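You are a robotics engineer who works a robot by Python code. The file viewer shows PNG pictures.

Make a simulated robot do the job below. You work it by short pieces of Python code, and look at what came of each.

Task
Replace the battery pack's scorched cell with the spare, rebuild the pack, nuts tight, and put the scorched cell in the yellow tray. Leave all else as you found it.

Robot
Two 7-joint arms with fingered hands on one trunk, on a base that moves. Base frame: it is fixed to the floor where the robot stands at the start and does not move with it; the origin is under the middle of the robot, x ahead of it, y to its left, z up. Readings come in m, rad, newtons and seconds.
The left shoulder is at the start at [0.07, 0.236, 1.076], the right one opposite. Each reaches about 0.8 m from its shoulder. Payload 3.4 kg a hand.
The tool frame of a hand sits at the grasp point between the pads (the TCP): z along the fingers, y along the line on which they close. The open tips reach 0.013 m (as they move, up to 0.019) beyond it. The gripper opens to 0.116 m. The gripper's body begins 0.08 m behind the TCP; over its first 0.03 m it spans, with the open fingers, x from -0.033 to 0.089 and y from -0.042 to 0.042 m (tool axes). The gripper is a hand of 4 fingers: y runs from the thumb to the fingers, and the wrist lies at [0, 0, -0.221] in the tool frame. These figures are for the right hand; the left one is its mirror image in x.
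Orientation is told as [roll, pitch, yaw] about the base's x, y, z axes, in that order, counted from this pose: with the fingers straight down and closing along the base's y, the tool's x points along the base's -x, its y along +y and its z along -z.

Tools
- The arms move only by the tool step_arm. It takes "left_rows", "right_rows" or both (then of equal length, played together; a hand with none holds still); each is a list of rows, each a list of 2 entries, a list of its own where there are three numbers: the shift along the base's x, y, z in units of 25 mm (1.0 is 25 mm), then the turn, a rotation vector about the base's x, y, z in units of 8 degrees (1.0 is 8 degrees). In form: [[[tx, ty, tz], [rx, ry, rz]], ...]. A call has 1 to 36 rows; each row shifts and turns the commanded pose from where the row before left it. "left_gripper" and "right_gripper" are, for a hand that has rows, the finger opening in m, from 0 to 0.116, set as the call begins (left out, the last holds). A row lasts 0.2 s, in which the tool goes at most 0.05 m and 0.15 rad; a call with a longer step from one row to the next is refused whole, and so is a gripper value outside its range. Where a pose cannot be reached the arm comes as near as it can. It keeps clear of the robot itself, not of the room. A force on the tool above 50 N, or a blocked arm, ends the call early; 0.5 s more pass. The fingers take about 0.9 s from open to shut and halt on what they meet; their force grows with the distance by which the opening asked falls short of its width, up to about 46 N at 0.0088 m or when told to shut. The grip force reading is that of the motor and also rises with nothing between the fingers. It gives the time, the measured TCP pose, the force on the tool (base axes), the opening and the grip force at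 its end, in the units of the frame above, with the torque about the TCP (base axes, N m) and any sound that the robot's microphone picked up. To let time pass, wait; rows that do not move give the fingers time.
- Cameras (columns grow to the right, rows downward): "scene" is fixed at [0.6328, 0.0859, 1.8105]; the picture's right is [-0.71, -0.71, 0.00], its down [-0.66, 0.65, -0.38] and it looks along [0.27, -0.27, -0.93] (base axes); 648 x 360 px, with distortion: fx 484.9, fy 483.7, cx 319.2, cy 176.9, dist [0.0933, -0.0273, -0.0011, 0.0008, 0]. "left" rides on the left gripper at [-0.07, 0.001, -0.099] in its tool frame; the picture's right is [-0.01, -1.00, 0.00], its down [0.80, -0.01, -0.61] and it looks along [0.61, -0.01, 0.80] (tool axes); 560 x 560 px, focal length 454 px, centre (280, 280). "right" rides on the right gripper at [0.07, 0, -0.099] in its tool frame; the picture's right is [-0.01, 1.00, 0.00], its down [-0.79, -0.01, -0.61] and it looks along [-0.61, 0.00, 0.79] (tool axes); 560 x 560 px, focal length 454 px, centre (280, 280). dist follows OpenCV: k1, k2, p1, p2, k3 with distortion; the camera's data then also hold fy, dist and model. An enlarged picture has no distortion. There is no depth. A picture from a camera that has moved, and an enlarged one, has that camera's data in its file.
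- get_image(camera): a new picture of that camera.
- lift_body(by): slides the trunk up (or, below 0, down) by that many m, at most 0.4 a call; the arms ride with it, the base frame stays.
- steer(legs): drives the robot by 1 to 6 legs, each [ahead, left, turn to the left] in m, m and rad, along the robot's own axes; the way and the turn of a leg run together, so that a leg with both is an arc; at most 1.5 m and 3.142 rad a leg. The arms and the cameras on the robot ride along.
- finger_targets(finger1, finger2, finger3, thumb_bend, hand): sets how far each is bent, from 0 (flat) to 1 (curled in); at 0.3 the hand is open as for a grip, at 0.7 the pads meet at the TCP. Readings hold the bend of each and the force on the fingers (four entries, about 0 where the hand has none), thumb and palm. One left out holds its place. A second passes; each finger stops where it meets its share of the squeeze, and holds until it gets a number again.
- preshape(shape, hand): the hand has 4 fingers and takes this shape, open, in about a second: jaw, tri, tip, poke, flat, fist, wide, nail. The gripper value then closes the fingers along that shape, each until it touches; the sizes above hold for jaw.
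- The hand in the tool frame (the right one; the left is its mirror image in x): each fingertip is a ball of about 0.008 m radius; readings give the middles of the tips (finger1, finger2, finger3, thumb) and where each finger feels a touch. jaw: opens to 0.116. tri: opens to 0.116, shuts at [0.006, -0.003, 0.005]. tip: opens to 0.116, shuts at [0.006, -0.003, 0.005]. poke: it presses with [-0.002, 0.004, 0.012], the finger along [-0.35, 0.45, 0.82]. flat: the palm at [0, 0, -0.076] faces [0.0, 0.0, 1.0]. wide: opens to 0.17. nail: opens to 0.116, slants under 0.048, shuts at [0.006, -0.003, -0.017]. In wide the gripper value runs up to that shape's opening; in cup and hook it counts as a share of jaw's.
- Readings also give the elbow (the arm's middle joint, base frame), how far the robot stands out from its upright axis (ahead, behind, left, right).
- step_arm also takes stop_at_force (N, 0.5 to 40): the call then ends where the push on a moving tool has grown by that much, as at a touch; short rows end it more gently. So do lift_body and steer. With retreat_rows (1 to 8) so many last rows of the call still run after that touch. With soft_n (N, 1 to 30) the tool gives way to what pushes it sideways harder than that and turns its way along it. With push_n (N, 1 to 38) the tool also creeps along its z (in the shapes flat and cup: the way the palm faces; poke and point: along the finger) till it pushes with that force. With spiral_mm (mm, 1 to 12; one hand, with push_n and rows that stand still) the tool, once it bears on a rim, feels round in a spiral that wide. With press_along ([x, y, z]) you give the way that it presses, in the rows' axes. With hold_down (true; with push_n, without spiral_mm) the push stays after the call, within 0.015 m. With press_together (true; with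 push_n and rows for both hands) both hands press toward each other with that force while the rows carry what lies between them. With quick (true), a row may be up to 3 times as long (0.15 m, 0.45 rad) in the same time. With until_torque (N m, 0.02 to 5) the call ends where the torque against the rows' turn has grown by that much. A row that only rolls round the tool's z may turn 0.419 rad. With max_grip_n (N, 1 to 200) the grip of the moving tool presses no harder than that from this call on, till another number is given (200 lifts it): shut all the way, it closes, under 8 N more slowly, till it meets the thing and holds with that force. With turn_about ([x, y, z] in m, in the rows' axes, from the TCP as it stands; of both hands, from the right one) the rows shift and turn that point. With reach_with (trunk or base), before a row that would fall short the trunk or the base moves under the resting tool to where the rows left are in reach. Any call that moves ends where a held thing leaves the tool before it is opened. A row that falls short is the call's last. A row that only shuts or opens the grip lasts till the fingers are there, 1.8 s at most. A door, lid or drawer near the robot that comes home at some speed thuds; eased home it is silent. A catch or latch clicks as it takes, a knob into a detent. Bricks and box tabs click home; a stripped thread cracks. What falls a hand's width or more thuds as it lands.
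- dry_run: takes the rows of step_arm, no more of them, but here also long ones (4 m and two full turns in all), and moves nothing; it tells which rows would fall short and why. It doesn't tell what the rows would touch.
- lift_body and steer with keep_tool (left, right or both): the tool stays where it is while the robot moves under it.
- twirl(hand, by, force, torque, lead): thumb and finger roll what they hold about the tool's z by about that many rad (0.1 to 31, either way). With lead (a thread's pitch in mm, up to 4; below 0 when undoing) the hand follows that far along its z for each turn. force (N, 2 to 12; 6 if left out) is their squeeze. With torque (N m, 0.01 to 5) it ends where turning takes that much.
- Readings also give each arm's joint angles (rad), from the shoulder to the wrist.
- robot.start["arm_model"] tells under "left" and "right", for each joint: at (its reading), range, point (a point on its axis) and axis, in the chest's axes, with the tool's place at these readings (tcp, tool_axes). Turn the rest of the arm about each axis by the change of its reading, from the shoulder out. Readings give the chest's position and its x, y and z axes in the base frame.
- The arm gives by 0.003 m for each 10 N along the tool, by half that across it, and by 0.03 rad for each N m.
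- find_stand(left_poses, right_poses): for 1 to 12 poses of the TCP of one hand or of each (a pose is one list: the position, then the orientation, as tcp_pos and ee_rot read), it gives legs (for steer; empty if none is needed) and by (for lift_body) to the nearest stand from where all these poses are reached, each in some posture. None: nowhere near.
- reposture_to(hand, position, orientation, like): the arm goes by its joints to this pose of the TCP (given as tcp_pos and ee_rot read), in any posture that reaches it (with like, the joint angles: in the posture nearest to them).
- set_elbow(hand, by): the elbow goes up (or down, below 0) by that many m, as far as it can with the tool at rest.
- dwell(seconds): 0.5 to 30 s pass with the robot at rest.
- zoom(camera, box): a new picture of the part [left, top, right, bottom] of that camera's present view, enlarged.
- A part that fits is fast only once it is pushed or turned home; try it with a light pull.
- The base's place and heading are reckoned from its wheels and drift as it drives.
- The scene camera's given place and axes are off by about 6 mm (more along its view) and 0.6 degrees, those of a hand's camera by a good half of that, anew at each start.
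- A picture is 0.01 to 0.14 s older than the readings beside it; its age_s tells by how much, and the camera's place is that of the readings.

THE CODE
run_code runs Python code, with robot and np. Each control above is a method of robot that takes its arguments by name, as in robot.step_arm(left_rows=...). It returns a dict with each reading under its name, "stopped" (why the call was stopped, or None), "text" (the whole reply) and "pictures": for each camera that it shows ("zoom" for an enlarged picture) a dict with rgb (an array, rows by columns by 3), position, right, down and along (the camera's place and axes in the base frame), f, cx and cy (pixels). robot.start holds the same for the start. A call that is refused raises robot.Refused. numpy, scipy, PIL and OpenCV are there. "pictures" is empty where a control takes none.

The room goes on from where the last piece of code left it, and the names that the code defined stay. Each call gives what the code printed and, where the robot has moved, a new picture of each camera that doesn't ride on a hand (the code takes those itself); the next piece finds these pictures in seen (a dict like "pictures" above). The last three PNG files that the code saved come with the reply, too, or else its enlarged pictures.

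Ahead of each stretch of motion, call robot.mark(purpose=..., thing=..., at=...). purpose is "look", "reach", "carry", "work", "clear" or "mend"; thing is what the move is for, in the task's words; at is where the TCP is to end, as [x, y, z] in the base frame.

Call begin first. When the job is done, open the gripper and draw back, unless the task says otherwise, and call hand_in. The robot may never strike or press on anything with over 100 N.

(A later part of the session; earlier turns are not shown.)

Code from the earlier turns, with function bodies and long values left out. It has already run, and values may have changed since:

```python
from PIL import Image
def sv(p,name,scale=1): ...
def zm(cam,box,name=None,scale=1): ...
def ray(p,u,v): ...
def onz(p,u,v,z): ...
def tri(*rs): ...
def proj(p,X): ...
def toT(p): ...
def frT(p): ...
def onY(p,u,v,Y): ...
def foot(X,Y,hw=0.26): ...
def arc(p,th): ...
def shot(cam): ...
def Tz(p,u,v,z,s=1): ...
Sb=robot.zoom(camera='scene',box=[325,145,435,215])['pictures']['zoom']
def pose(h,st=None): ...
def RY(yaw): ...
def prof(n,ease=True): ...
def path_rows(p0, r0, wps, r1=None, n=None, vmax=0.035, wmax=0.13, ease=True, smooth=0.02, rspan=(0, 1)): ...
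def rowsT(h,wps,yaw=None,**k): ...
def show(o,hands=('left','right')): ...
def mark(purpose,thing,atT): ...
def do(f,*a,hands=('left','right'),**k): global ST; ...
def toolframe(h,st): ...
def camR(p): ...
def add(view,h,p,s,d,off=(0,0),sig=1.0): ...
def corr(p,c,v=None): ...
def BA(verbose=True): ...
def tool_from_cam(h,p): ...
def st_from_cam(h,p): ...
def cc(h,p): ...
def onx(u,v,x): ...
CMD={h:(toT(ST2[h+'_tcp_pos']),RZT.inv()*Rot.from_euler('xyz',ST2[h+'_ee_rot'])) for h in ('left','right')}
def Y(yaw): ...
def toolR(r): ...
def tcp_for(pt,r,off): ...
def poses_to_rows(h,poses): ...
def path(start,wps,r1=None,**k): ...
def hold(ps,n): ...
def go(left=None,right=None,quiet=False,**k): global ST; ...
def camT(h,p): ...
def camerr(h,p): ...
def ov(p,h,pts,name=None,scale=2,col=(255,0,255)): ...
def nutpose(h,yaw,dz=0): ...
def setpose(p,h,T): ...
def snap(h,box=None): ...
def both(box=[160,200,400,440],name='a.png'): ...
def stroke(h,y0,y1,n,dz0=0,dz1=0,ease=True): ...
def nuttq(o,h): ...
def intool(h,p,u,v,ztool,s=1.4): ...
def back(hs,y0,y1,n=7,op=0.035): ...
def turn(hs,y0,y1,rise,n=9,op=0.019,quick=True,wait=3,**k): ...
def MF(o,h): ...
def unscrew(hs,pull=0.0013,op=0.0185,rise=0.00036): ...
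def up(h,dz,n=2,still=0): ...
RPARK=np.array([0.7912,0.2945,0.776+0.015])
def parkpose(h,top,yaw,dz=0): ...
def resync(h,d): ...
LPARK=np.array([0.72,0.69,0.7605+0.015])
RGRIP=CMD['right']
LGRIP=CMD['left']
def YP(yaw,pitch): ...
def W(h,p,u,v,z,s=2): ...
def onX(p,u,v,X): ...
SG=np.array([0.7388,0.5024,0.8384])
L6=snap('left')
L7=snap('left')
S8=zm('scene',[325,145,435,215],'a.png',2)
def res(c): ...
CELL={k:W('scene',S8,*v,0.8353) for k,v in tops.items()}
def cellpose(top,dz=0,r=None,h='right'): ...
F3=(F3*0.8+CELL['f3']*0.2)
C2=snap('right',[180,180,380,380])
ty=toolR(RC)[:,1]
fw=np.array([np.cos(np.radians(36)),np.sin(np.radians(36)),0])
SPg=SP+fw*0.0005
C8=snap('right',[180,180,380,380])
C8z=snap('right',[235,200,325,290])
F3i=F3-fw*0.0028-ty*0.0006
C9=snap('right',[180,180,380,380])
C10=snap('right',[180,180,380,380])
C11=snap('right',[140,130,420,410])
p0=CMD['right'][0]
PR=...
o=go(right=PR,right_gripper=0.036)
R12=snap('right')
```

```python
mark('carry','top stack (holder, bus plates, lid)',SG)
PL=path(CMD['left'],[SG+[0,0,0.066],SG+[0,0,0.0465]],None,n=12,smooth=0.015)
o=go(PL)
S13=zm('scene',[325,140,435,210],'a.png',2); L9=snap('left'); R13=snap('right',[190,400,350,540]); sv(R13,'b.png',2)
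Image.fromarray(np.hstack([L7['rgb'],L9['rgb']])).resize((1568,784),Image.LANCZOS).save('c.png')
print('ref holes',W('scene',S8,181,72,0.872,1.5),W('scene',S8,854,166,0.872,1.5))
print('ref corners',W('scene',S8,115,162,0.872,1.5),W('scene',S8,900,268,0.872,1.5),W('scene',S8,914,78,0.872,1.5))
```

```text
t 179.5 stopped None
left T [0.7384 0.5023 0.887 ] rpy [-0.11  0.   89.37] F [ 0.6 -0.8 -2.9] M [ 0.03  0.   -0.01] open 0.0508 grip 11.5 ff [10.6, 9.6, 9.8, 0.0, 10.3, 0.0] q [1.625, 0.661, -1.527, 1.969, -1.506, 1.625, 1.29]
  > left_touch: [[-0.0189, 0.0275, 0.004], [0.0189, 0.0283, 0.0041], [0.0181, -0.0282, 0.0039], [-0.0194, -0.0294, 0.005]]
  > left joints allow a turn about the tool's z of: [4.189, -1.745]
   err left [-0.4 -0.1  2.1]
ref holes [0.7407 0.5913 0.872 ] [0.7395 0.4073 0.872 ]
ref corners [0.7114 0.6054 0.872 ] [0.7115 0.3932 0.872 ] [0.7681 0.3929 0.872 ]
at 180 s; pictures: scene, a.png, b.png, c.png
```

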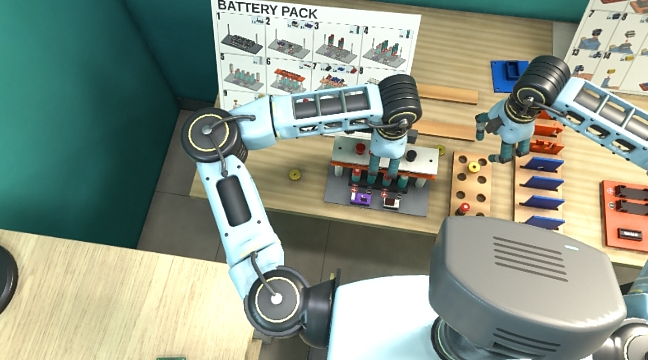

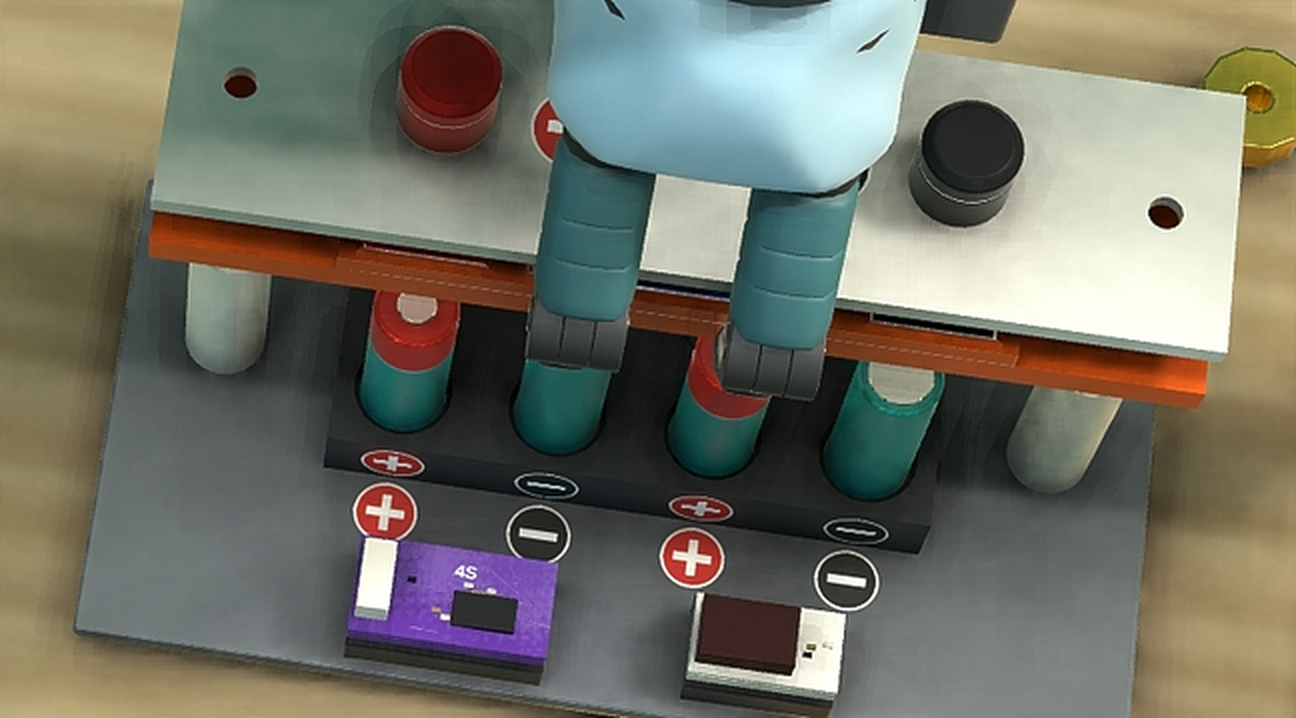

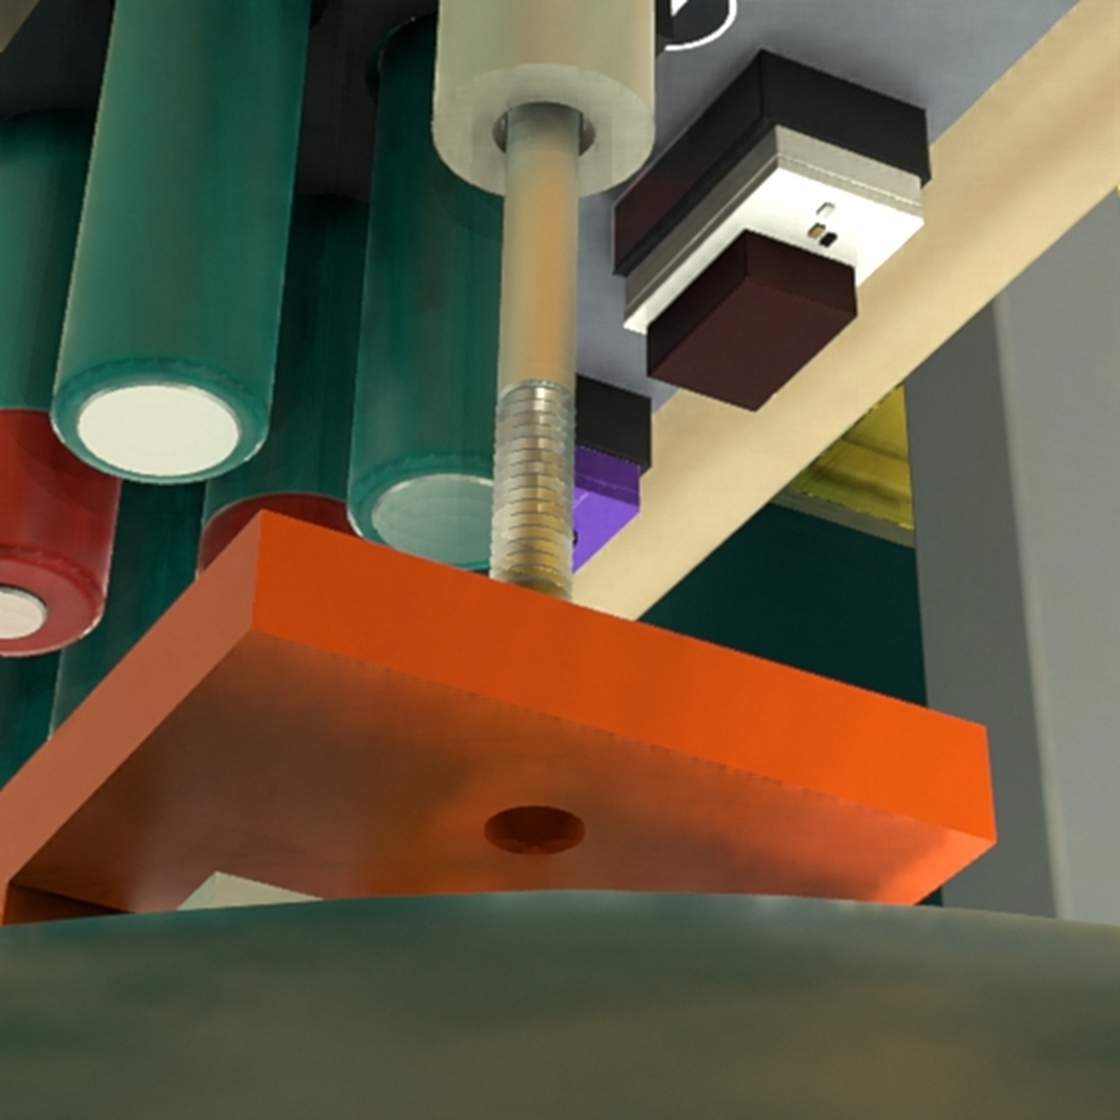

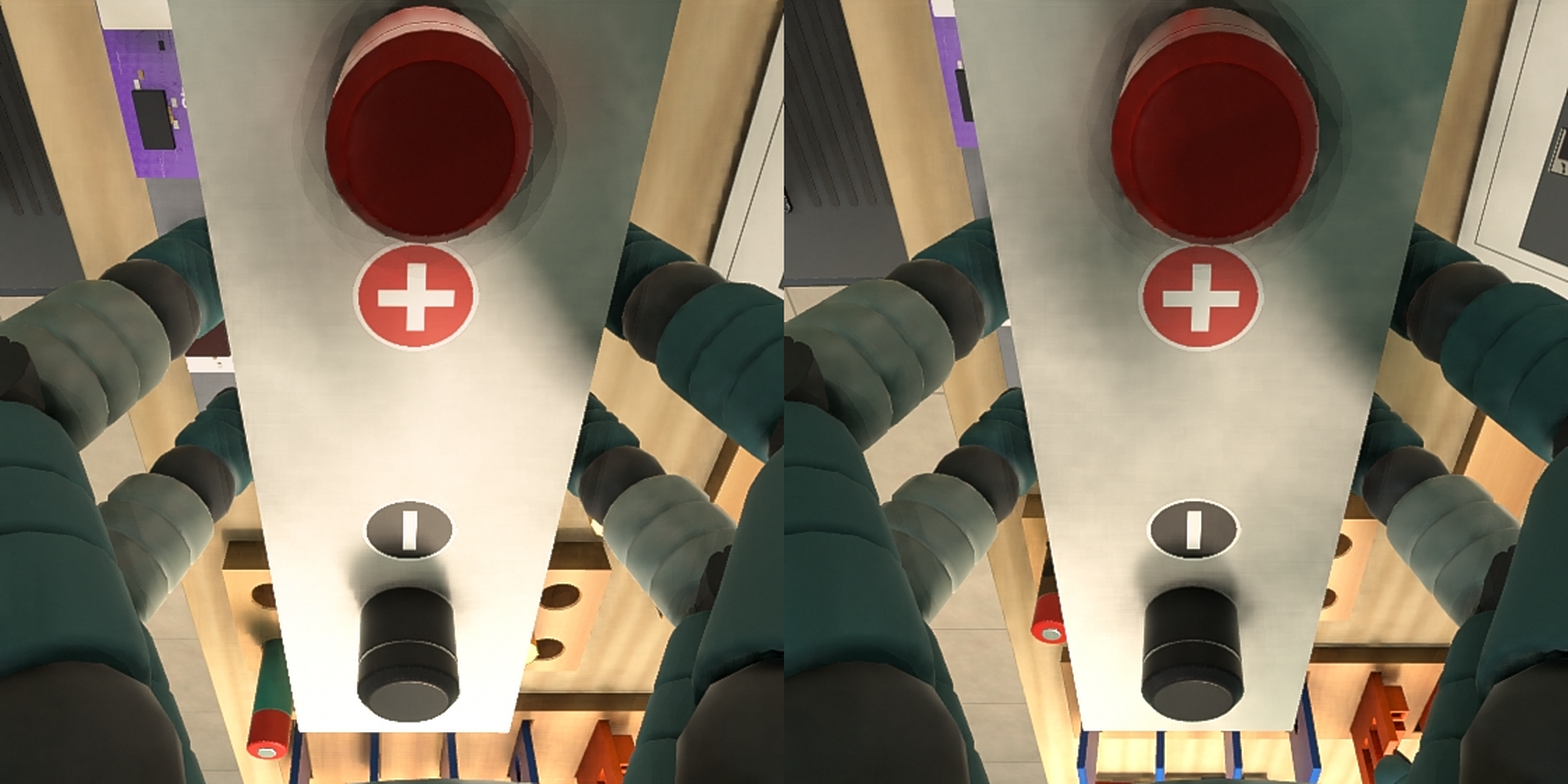

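```python
z=0.856+0.0465
print('holes',W('scene',S13,241,83,z),W('scene',S13,1165,213,z))
print('corners',W('scene',S13,151,202,z),W('scene',S13,1227,352,z),W('scene',S13,1245,96,z))
print('rods',W('scene',S8,237,102,0.8685),W('scene',S8,1133,230,0.8685))
print('orange bottom now',W('scene',S13,150,251,0.827+0.0465),W('scene',S13,1203,407,0.827+0.0465))
print('orange bottom ref',W('scene',S8,114,194,0.827+0.016,1.5),W('scene',S8,883,306,0.827+0.016,1.5))
print('orange bottom orig',W('scene',Sb,149,292,0.827),W('scene',Sb,1155,441,0.827))
```

```text
holes [0.7406 0.5923 0.9025] [0.739  0.4082 0.9025]
corners [0.7121 0.6064 0.9025] [0.711  0.3943 0.9025] [0.7669 0.3941 0.9025]
rods [0.7409 0.5921 0.8685] [0.7391 0.4078 0.8685]
orange bottom now [0.7143 0.6065 0.8735] [0.7113 0.3929 0.8735]
orange bottom ref [0.7143 0.6057 0.843 ] [0.7121 0.3918 0.843 ]
orange bottom orig [0.7134 0.606  0.827 ] [0.7108 0.3931 0.827 ]
at 180 s; pictures: none, as the robot has not moved
```

```python
SG2=SG+[0.0003,-0.0001,0]
o=go(path(CMD['left'],[SG2+[0,0,0.043],SG2+[0,0,0.034]],None,n=4,ease=False,smooth=0.001)); print(MF(o,'left'))
F=MF(o,'left')
if F[2]<-1.0 and np.linalg.norm(F[:2])<3:
    o=go(path(CMD['left'],[SG2+[0,0,0.010]],None,n=6,ease=False)); print(MF(o,'left'))
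S14=zm('scene',[325,140,435,210],'a.png',2); R14=snap('right',[190,400,350,540]); sv(R14,'b.png',2)
```

```text
t 180.9 stopped None
left T [0.74   0.5019 0.8734] rpy [-0.11  0.   89.37] F [ 0.7 -0.5 -2.7] M [-0.01  0.01  0.01] open 0.0508 grip 12.2 ff [10.7, 9.6, 9.8, 0.0, 10.3, 0.0] q [1.602, 0.66, -1.543, 1.969, -1.534, 1.602, 1.29]
  > left_touch: [[-0.0186, 0.027, 0.0036], [0.019, 0.0284, 0.0048], [0.0184, -0.0277, 0.0037], [-0.019, -0.029, 0.0039]]
  > left joints allow a turn about the tool's z of: [4.189, -1.745]
   err left [ 0.9 -0.4  1. ]
[ 0.7272 -0.5303 -2.7   ]
t 182.5 stopped None
left T [0.7398 0.5011 0.849 ] rpy [-0.11  0.   89.37] F [-0.2  0.  -2.5] M [-0.04 -0.03 -0.03] open 0.0508 grip 11.9 ff [10.5, 9.6, 9.8, 0.0, 10.4, 0.0] q [1.562, 0.66, -1.574, 1.97, -1.585, 1.564, 1.288]
  > left_touch: [[-0.0183, 0.0267, 0.0037], [0.0189, 0.0275, 0.0042], [0.0191, -0.0276, 0.0042], [-0.0179, -0.0293, 0.0041]]
  > left joints allow a turn about the tool's z of: [4.189, -1.745]
   err left [ 0.7 -1.2  0.6]
[-0.2205  0.037  -2.5   ]
at 183 s; pictures: scene, a.png, b.png
```

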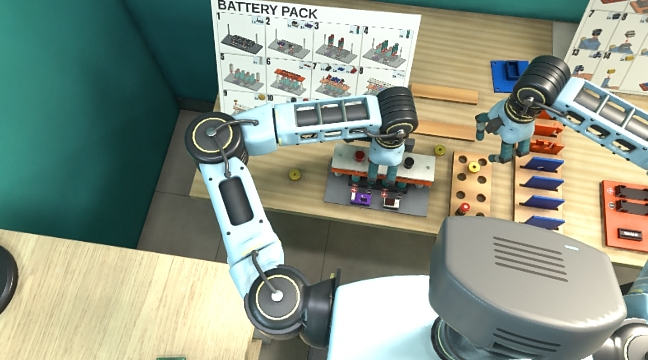

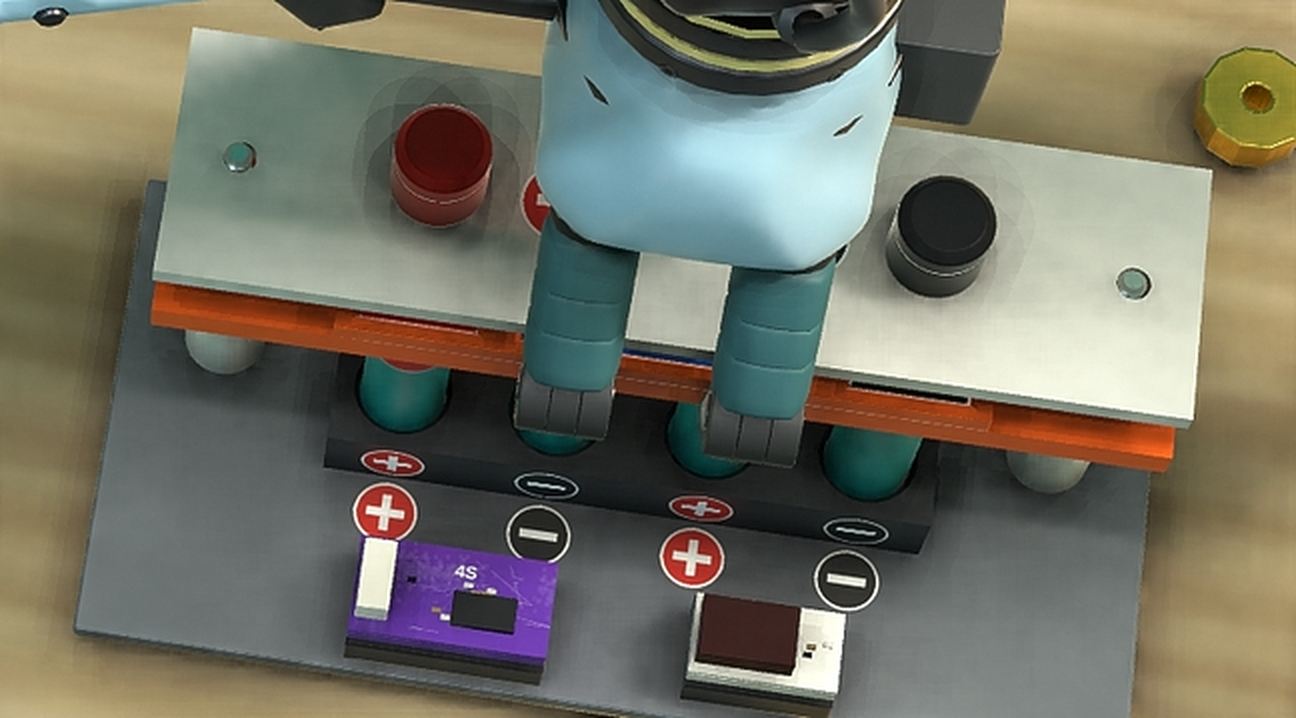

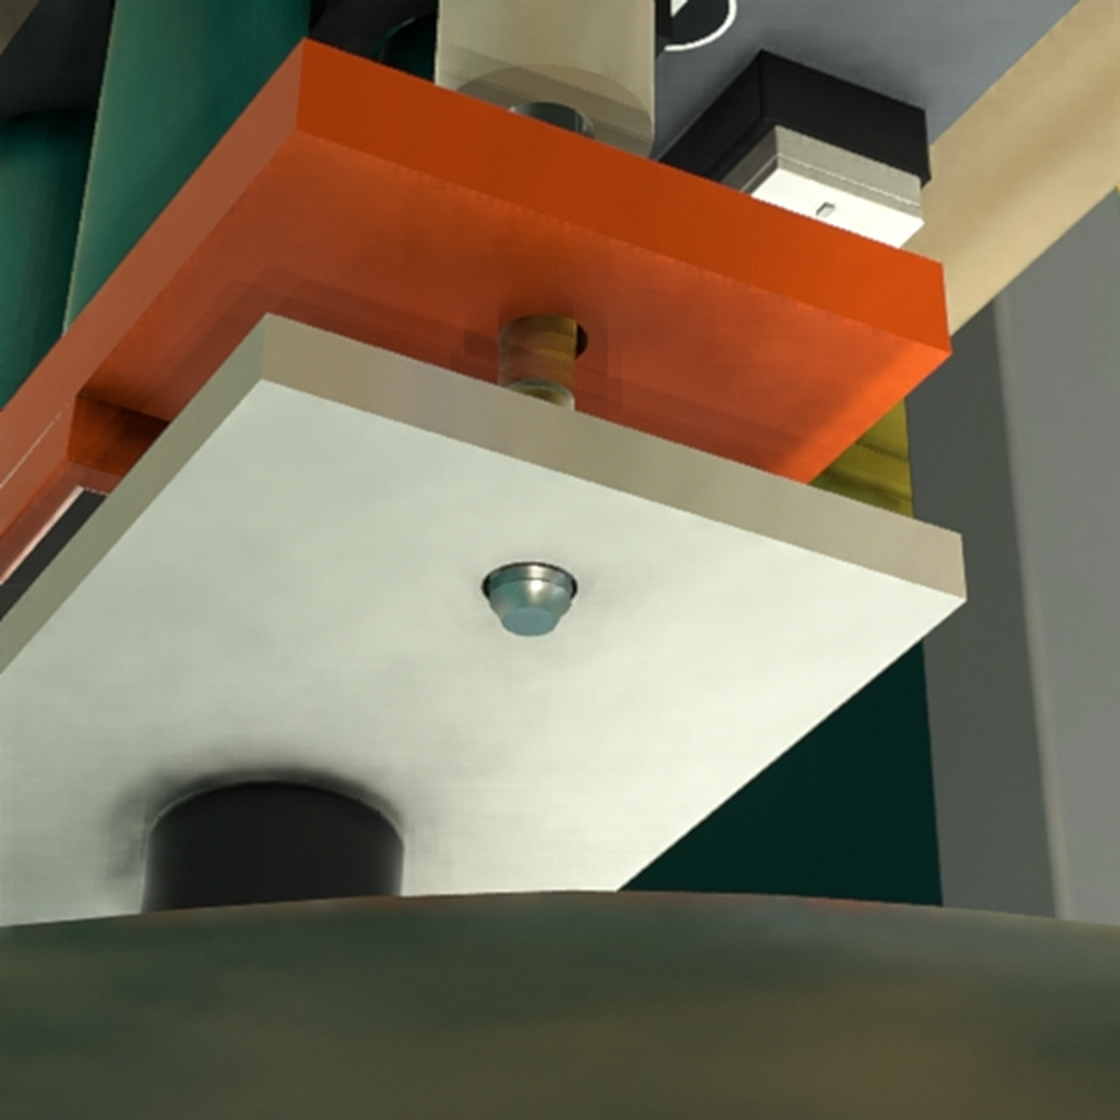

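```python
SG3=SG+[0.0005,0.0001,0]
o=go(path(CMD['left'],[SG3+[0,0,0.004]],None,n=3,ease=False)); F=MF(o,'left'); print(F)
if F[2]<0.5:
    o=go(path(CMD['left'],[SG3+[0,0,-0.0012]],None,n=3,ease=False)+hold((SG3+[0,0,-0.0012],CMD['left'][1]),2)); print(MF(o,'left'))
S15=zm('scene',[325,145,435,215],'a.png',2); R15=snap('right',[190,370,350,510]); sv(R15,'b.png',2)
L10=snap('left'); Image.fromarray(np.hstack([L6['rgb'],L10['rgb']])).resize((1568,784),Image.LANCZOS).save('c.png')
```

```text
t 183.6 stopped None
left T [0.739  0.501  0.8426] rpy [-0.11  0.   89.37] F [ 0.6  0.4 -2.9] M [0.03 0.   0.02] open 0.0508 grip 11.6 ff [10.5, 9.3, 10.1, 0.0, 10.7, 0.0] q [1.553, 0.66, -1.583, 1.972, -1.599, 1.553, 1.292]
  > left_touch: [[-0.0188, 0.0271, 0.0032], [0.0185, 0.0273, 0.0036], [0.0194, -0.0292, 0.004], [-0.0196, -0.029, 0.0038]]
  > left joints allow a turn about the tool's z of: [4.189, -1.745]
   err left [-0.3 -1.5  0.2]
[ 0.574   0.4478 -2.9   ]
t 184.8 stopped None
left T [0.7398 0.5024 0.8383] rpy [-0.11  0.   89.37] F [-0.5  0.7  0.4] M [0.02 0.03 0.01] open 0.0508 grip 11.8 ff [10.9, 9.5, 9.9, 0.0, 10.6, 0.0] q [1.564, 0.661, -1.607, 1.969, -1.597, 1.532, 1.286]
  > left_touch: [[-0.019, 0.0271, 0.0042], [0.0191, 0.0277, 0.0044], [0.0192, -0.0273, 0.0037], [-0.0193, -0.0297, 0.0041]]
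  > left joints allow a turn about the tool's z of: [4.189, -1.745]
   err left [ 0.5 -0.1  1.1]
[ 0.4981  0.2927 -0.17  ]
at 185 s; pictures: scene, a.png, b.png, c.png
```

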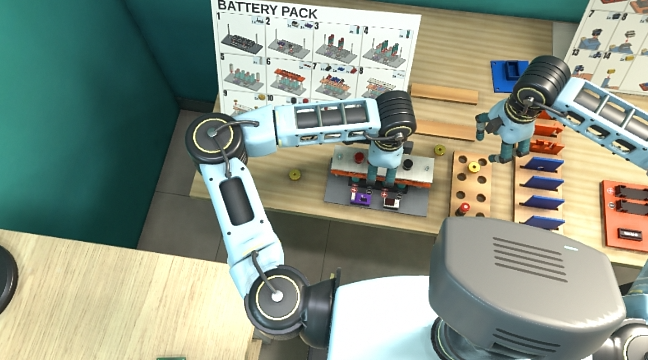

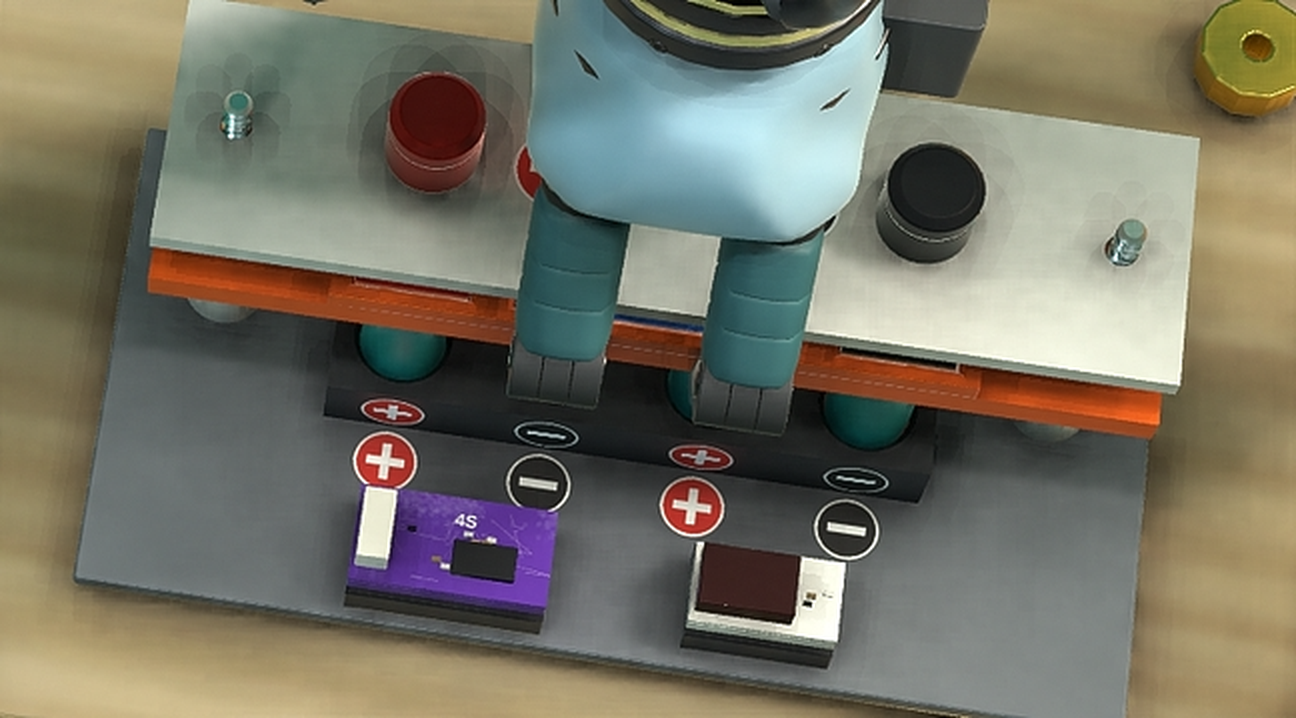

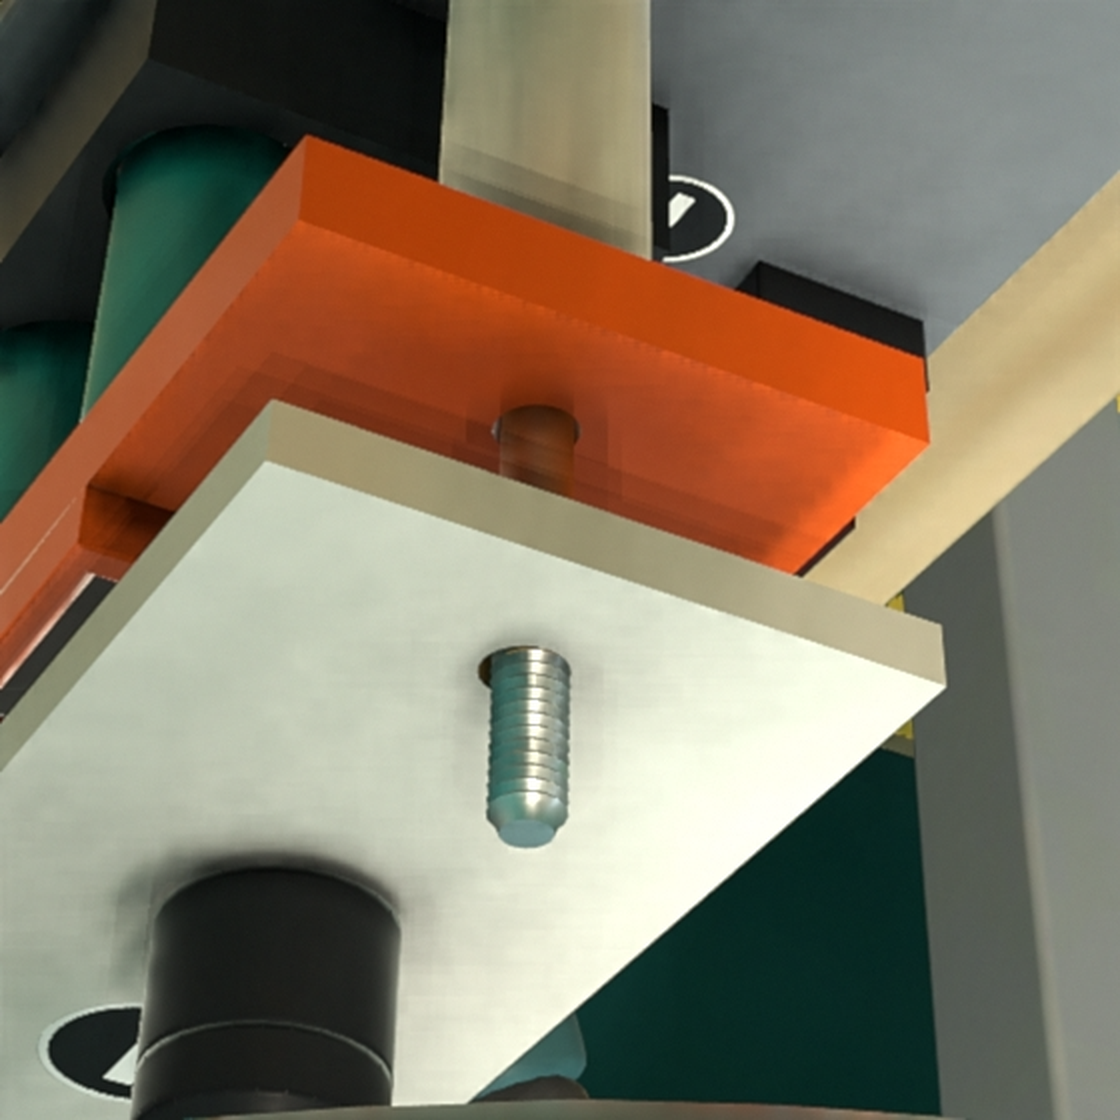

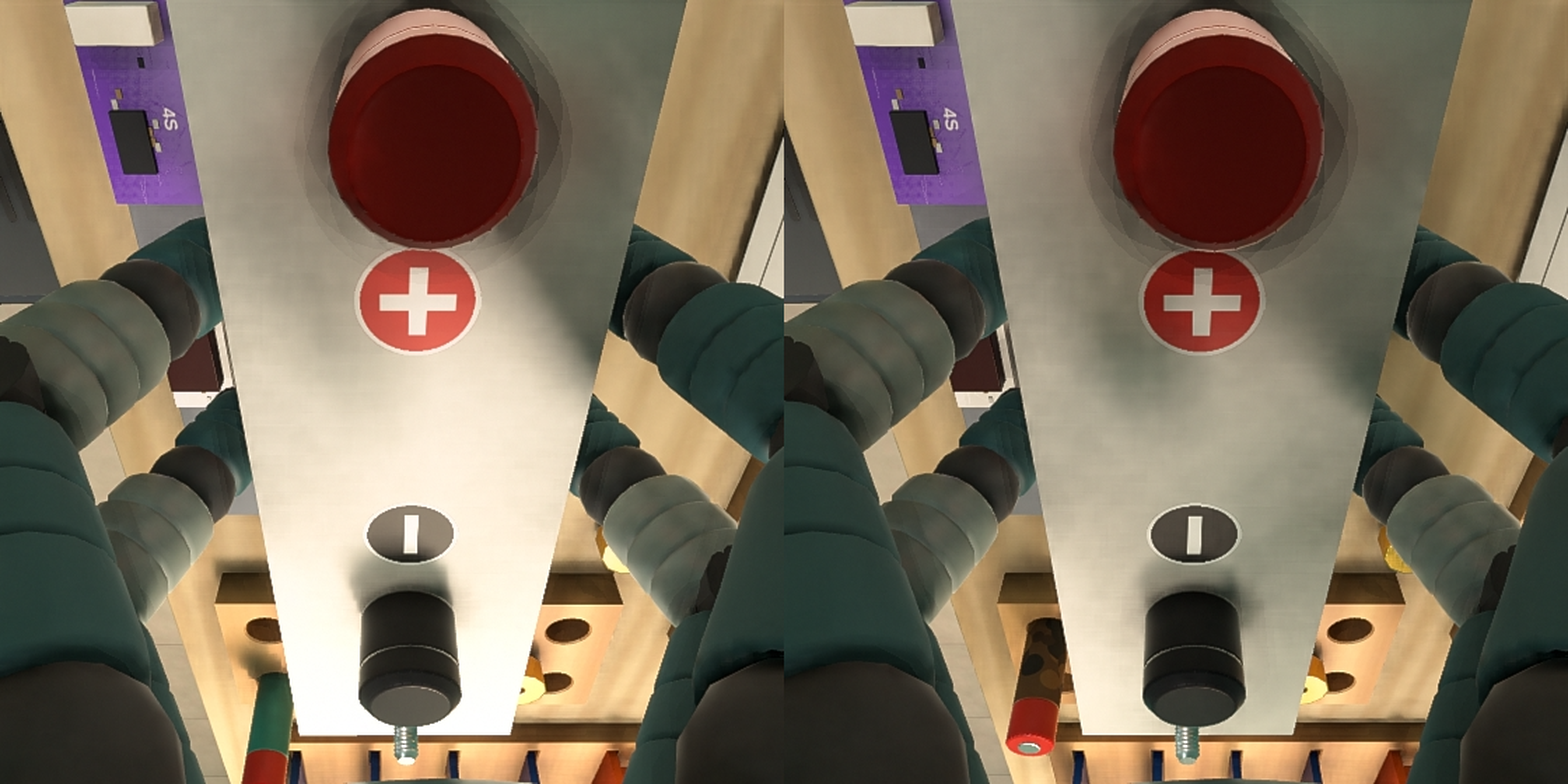

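```python
mark('work','top stack (holder, bus plates, lid)',SG3+[0,0,-0.003])
o=go([(SG3+[0,0,-0.003],CMD['left'][1])]*3); print(MF(o,'left'))
mark('clear','top stack (holder, bus plates, lid)',SG3+[0,0,0.06])
s0=(SG3+[0,0,-0.0008],CMD['left'][1])
o=go(hold(s0,2)+path(s0,[SG3+[0,0,0.05]],None,n=3,ease=False),left_gripper=0.074,quiet=True)
mark('reach','nuts',LGRIP[0])
p0=CMD['left'][0]
PL=path(CMD['left'],[[p0[0],p0[1],0.908],[LGRIP[0][0],LGRIP[0][1],0.908],LGRIP[0]+[0,0,0.022]],LGRIP[1],n=15,smooth=0.035)
PR=path(CMD['right'],[RGRIP[0]+[0,0,0.022]],RGRIP[1],n=15)
o=go(PL,PR,left_gripper=0.036)
N0=both([160,160,400,400],'a.png'); S16=zm('scene',[325,145,435,215],'b.png',2)
```

```text
t 185.5 stopped None
left T [0.7397 0.5026 0.838 ] rpy [-0.11  0.   89.37] F [0.1 0.3 4.3] M [0.01 0.   0.  ] open 0.0508 grip 11.6 ff [11.2, 9.7, 10.4, 0.1, 10.9, 0.0] q [1.564, 0.661, -1.607, 1.967, -1.597, 1.532, 1.286]
  > left_touch: [[-0.0186, 0.0274, 0.0042], [0.019, 0.0276, 0.0036], [0.0191, -0.0294, 0.0037], [-0.0195, -0.03, 0.0039]]
  > left joints allow a turn about the tool's z of: [4.189, -1.745]
   err left [0.4 0.1 2.6]
[-0.2756  0.1143  3.02  ]
t 190.6 stopped None
left T [0.7026 0.7009 0.796 ] rpy [  0.06  -0.11 150.16] F [0.  0.2 0. ] M [ 0.01 -0.02 -0.01] open 0.0355 grip 0.1 ff [0.0, 0.0, 0.1, 0.0, 0.0, 0.0] q [1.435, 1.358, -1.623, 2.185, -1.705, 1.436, 1.873]
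right T [0.8044 0.2809 0.8122] rpy [ -0.29  -0.11 134.97] F [ 0.1 -0.2 -0.4] M [ 0.02 -0.    0.03] open 0.0364 grip 0.0 ff [0.0, 0.0, 0.0, 0.0, 0.0, 0.0] q [1.524, 0.653, -1.641, 1.723, -1.625, 1.475, 0.302]
  > left joints allow a turn about the tool's z of: [4.887, -1.047]
  > right joints allow a turn about the tool's z of: [2.618, -3.142]
   err left [-1.   1.4 -1.3]
   err right [0.  0.5 0.1]
at 191 s; pictures: scene, a.png, b.png
```

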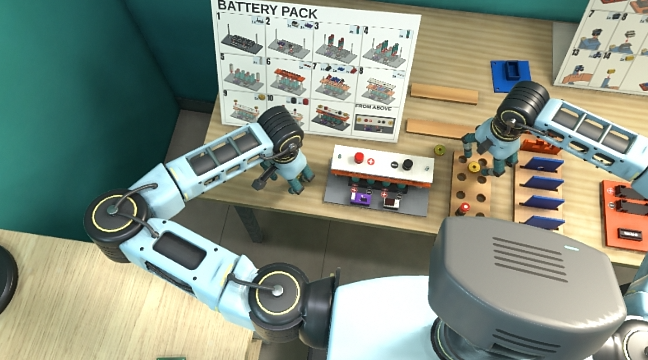

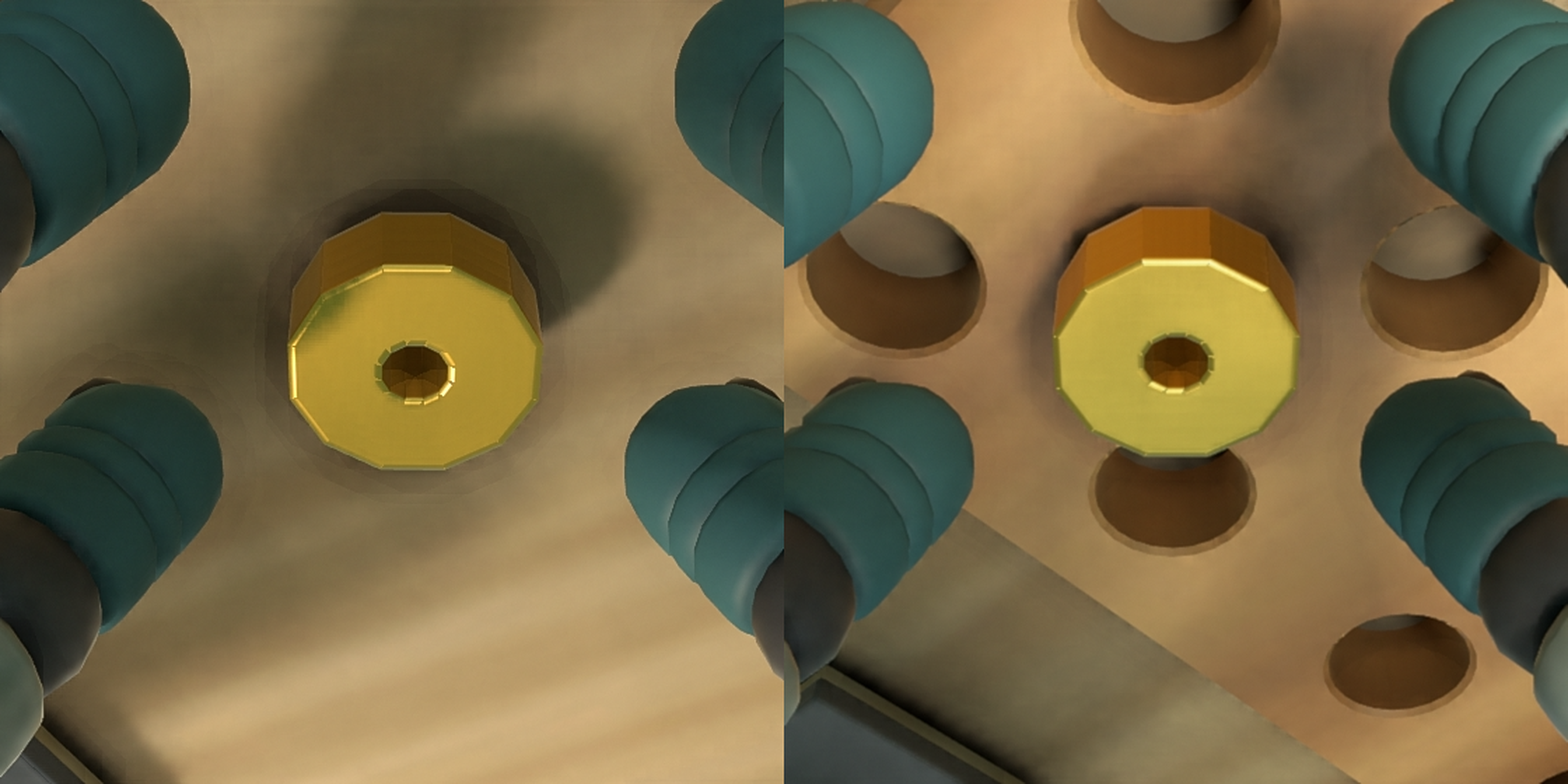

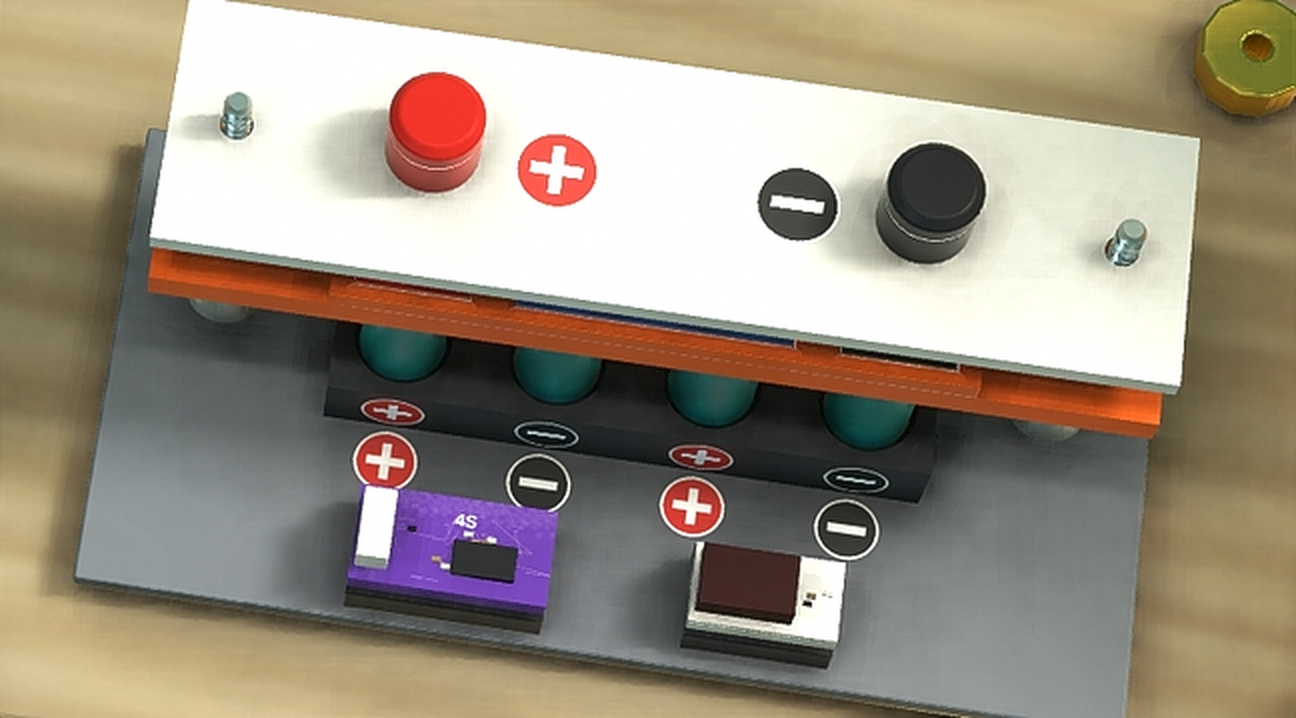

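```python
nl=W('left',N0[0],415,372,0.7755,1.4); nr=W('right',N0[1],1177-784,362,0.791,1.4); print(nl,nr,LPARK,RPARK)
print(np.linalg.norm(W('left',N0[0],288,371,0.7755,1.4)-W('left',N0[0],543,372,0.7755,1.4)),np.linalg.norm(W('right',N0[1],1054-784,362,0.791,1.4)-W('right',N0[1],1300-784,362,0.791,1.4)))
tl=parkpose('left',nl,150); tr=parkpose('right',nr,135); print(tl[0],LGRIP[0],tr[0],RGRIP[0])
o=go(path(CMD['left'],[tl[0]+[0,0,0.012],tl[0]],None,n=4),path(CMD['right'],[tr[0]+[0,0,0.012],tr[0]],None,n=4))
o=go(hold(CMD['left'],4),hold(CMD['right'],4),left_gripper=0.0185,right_gripper=0.0185,max_grip_n=12)
N1=both([200,240,360,400],'a.png')
```

```text
[0.7216 0.6889 0.7755] [0.7901 0.2934 0.791 ] [0.72   0.69   0.7755] [0.7912 0.2945 0.791 ]
0.025730672567963634 0.025369411098308734
[0.7051 0.6984 0.7753] [0.7035 0.6995 0.7753] [0.8035 0.2799 0.7908] [0.8043 0.2804 0.7901]
t 191.9 stopped None
left T [0.7046 0.7002 0.7752] rpy [ -0.06  -0.11 149.99] F [-0.5 -0.1 -0.4] M [ 0.02 -0.02  0.03] open 0.0355 grip 0.1 ff [0.1, 0.0, 0.0, 0.1, 0.0, 0.1] q [1.389, 1.333, -1.648, 2.157, -1.751, 1.386, 1.876]
right T [0.8035 0.2816 0.7901] rpy [ -0.06   0.   134.86] F [-1.5  0.6  0.7] M [-0.01 -0.03  0.02] open 0.0364 grip 0.1 ff [0.0, 0.0, 0.0, 0.0, 0.0, 0.1] q [1.487, 0.648, -1.662, 1.714, -1.658, 1.438, 0.304]
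  > left joints allow a turn about the tool's z of: [4.887, -1.047]
  > right joints allow a turn about the tool's z of: [2.618, -3.142]
   err left [-0.5  1.8 -0.1]
   err right [-0.1  1.6 -0.7]
t 194.2 stopped None
left T [0.7045 0.7003 0.7752] rpy [  0.    -0.06 150.04] F [-0.1 -0.1  0.8] M [0.   0.02 0.03] open 0.0182 grip 0.1 ff [0.1, 2.8, 3.0, 0.1, 0.0, 0.0] q [1.389, 1.335, -1.648, 2.157, -1.751, 1.386, 1.876]
right T [0.8034 0.2816 0.7903] rpy [ -0.06  -0.11 134.86] F [-0.  -0.4  0.8] M [0.   0.   0.02] open 0.0179 grip 0.0 ff [0.0, 2.6, 2.6, 0.0, 0.0, 0.0] q [1.487, 0.648, -1.662, 1.712, -1.656, 1.438, 0.302]
  > left_touch: [-, [0.0186, 0.013, 0.0053], [0.0192, -0.0126, 0.0048], -]
  > right_touch: [-, [-0.0194, 0.0125, 0.0056], [-0.0184, -0.0131, 0.0048], -]
  > left joints allow a turn about the tool's z of: [4.887, -1.047]
  > right joints allow a turn about the tool's z of: [2.618, -3.142]
   err left [-0.6  1.9 -0.1]
   err right [-0.1  1.7 -0.5]
at 194 s; pictures: scene, a.png
```

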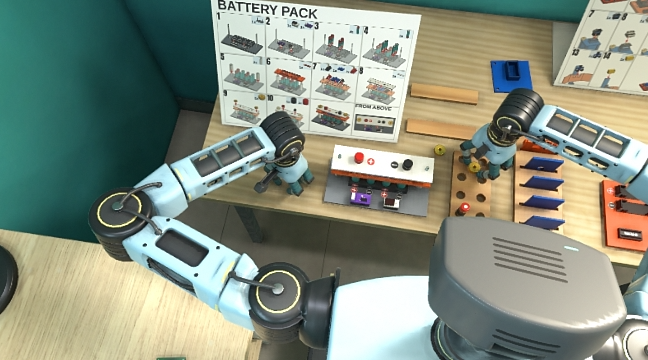

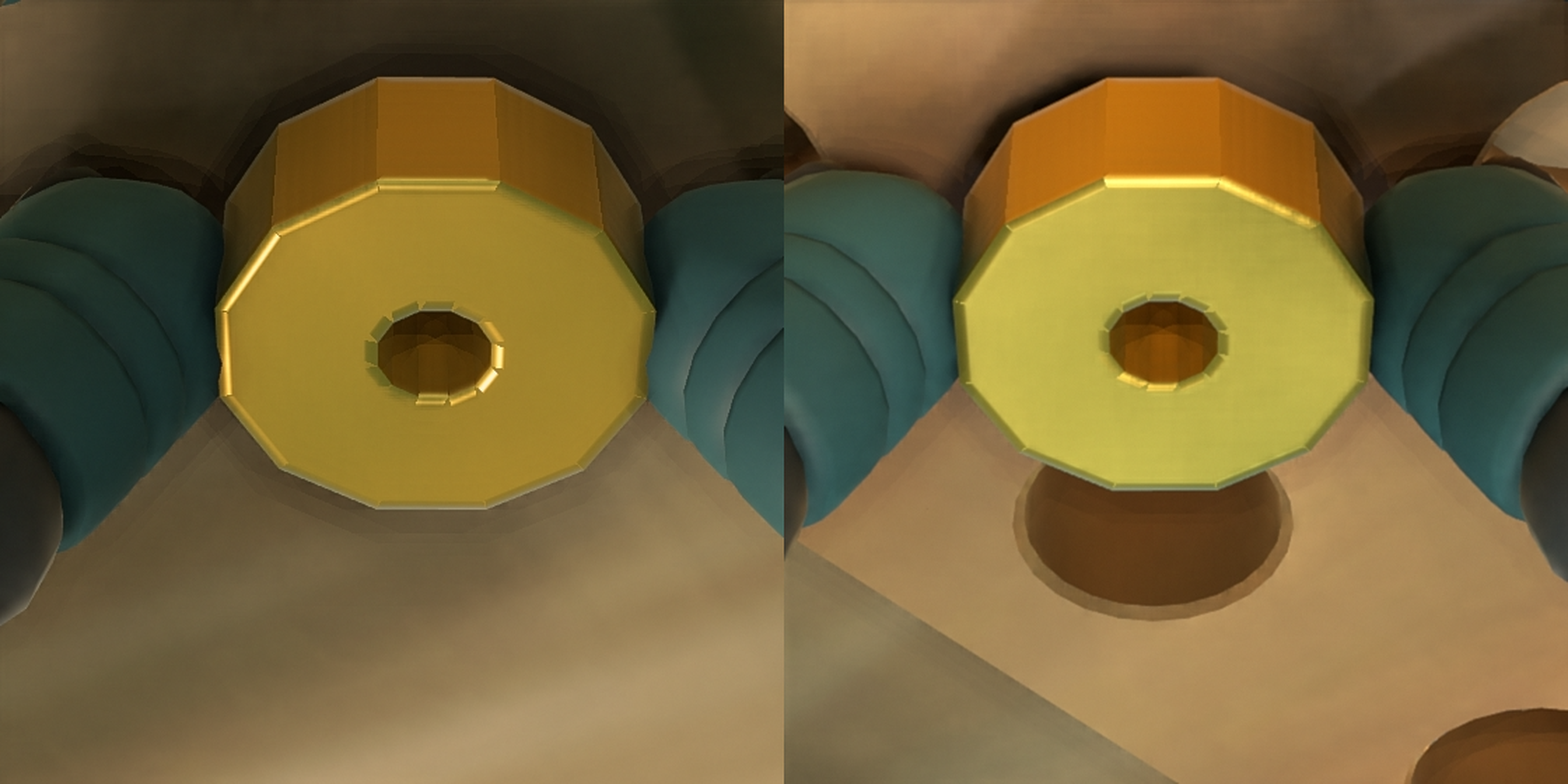

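```python
NUT={'left':np.array([0.7405,0.5935,0.8707]),'right':np.array([0.7388,0.4077,0.8705])}
mark('carry','nuts',nutpose('left',150,0.004)[0])
P={}
for h in NUT:
    p0=CMD[h][0]; t=nutpose(h,150,0.020)
    P[h]=path(CMD[h],[p0+[0,0,0.01]],None,n=2,ease=False)
    P[h]+=path(P[h][-1],[[p0[0],p0[1],0.91],[t[0][0],t[0][1],0.91],t[0]],t[1],n=13,smooth=0.025)
o=go(P['left'],P['right'])
N2=both([200,200,360,360],'a.png'); N2f=both([140,140,420,420],'b.png')
```

```text
t 197.9 stopped None
left T [0.7252 0.6033 0.8919] rpy [  0.06  -0.06 149.81] F [ 0.6  0.8 -0.3] M [ 0.01  0.03 -0.01] open 0.0178 grip 0.0 ff [0.0, 7.6, 7.6, 0.0, 0.0, 0.0] q [1.641, 1.019, -1.522, 2.126, -1.484, 1.646, 2.145]
right T [0.7546 0.3987 0.8898] rpy [ -0.06  -0.23 150.21] F [ 0.8 -0.2  0.6] M [-0.01 -0.04  0.01] open 0.0184 grip 0.1 ff [0.1, 7.2, 7.2, 0.1, 0.0, 0.0] q [1.669, 0.339, -1.566, 1.703, -1.475, 1.593, 0.326]
  > left_touch: [-, [0.0193, 0.012, 0.0046], [0.0184, -0.0125, 0.0048], -]
  > right_touch: [-, [-0.0188, 0.0134, 0.005], [-0.0193, -0.0127, 0.005], -]
  > left joints allow a turn about the tool's z of: [5.061, -0.873]
  > right joints allow a turn about the tool's z of: [2.618, -3.316]
   err left [1.1 0.3 1.4]
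   err right [-0.7  0.5 -0.5]
at 198 s; pictures: scene, a.png, b.png
```

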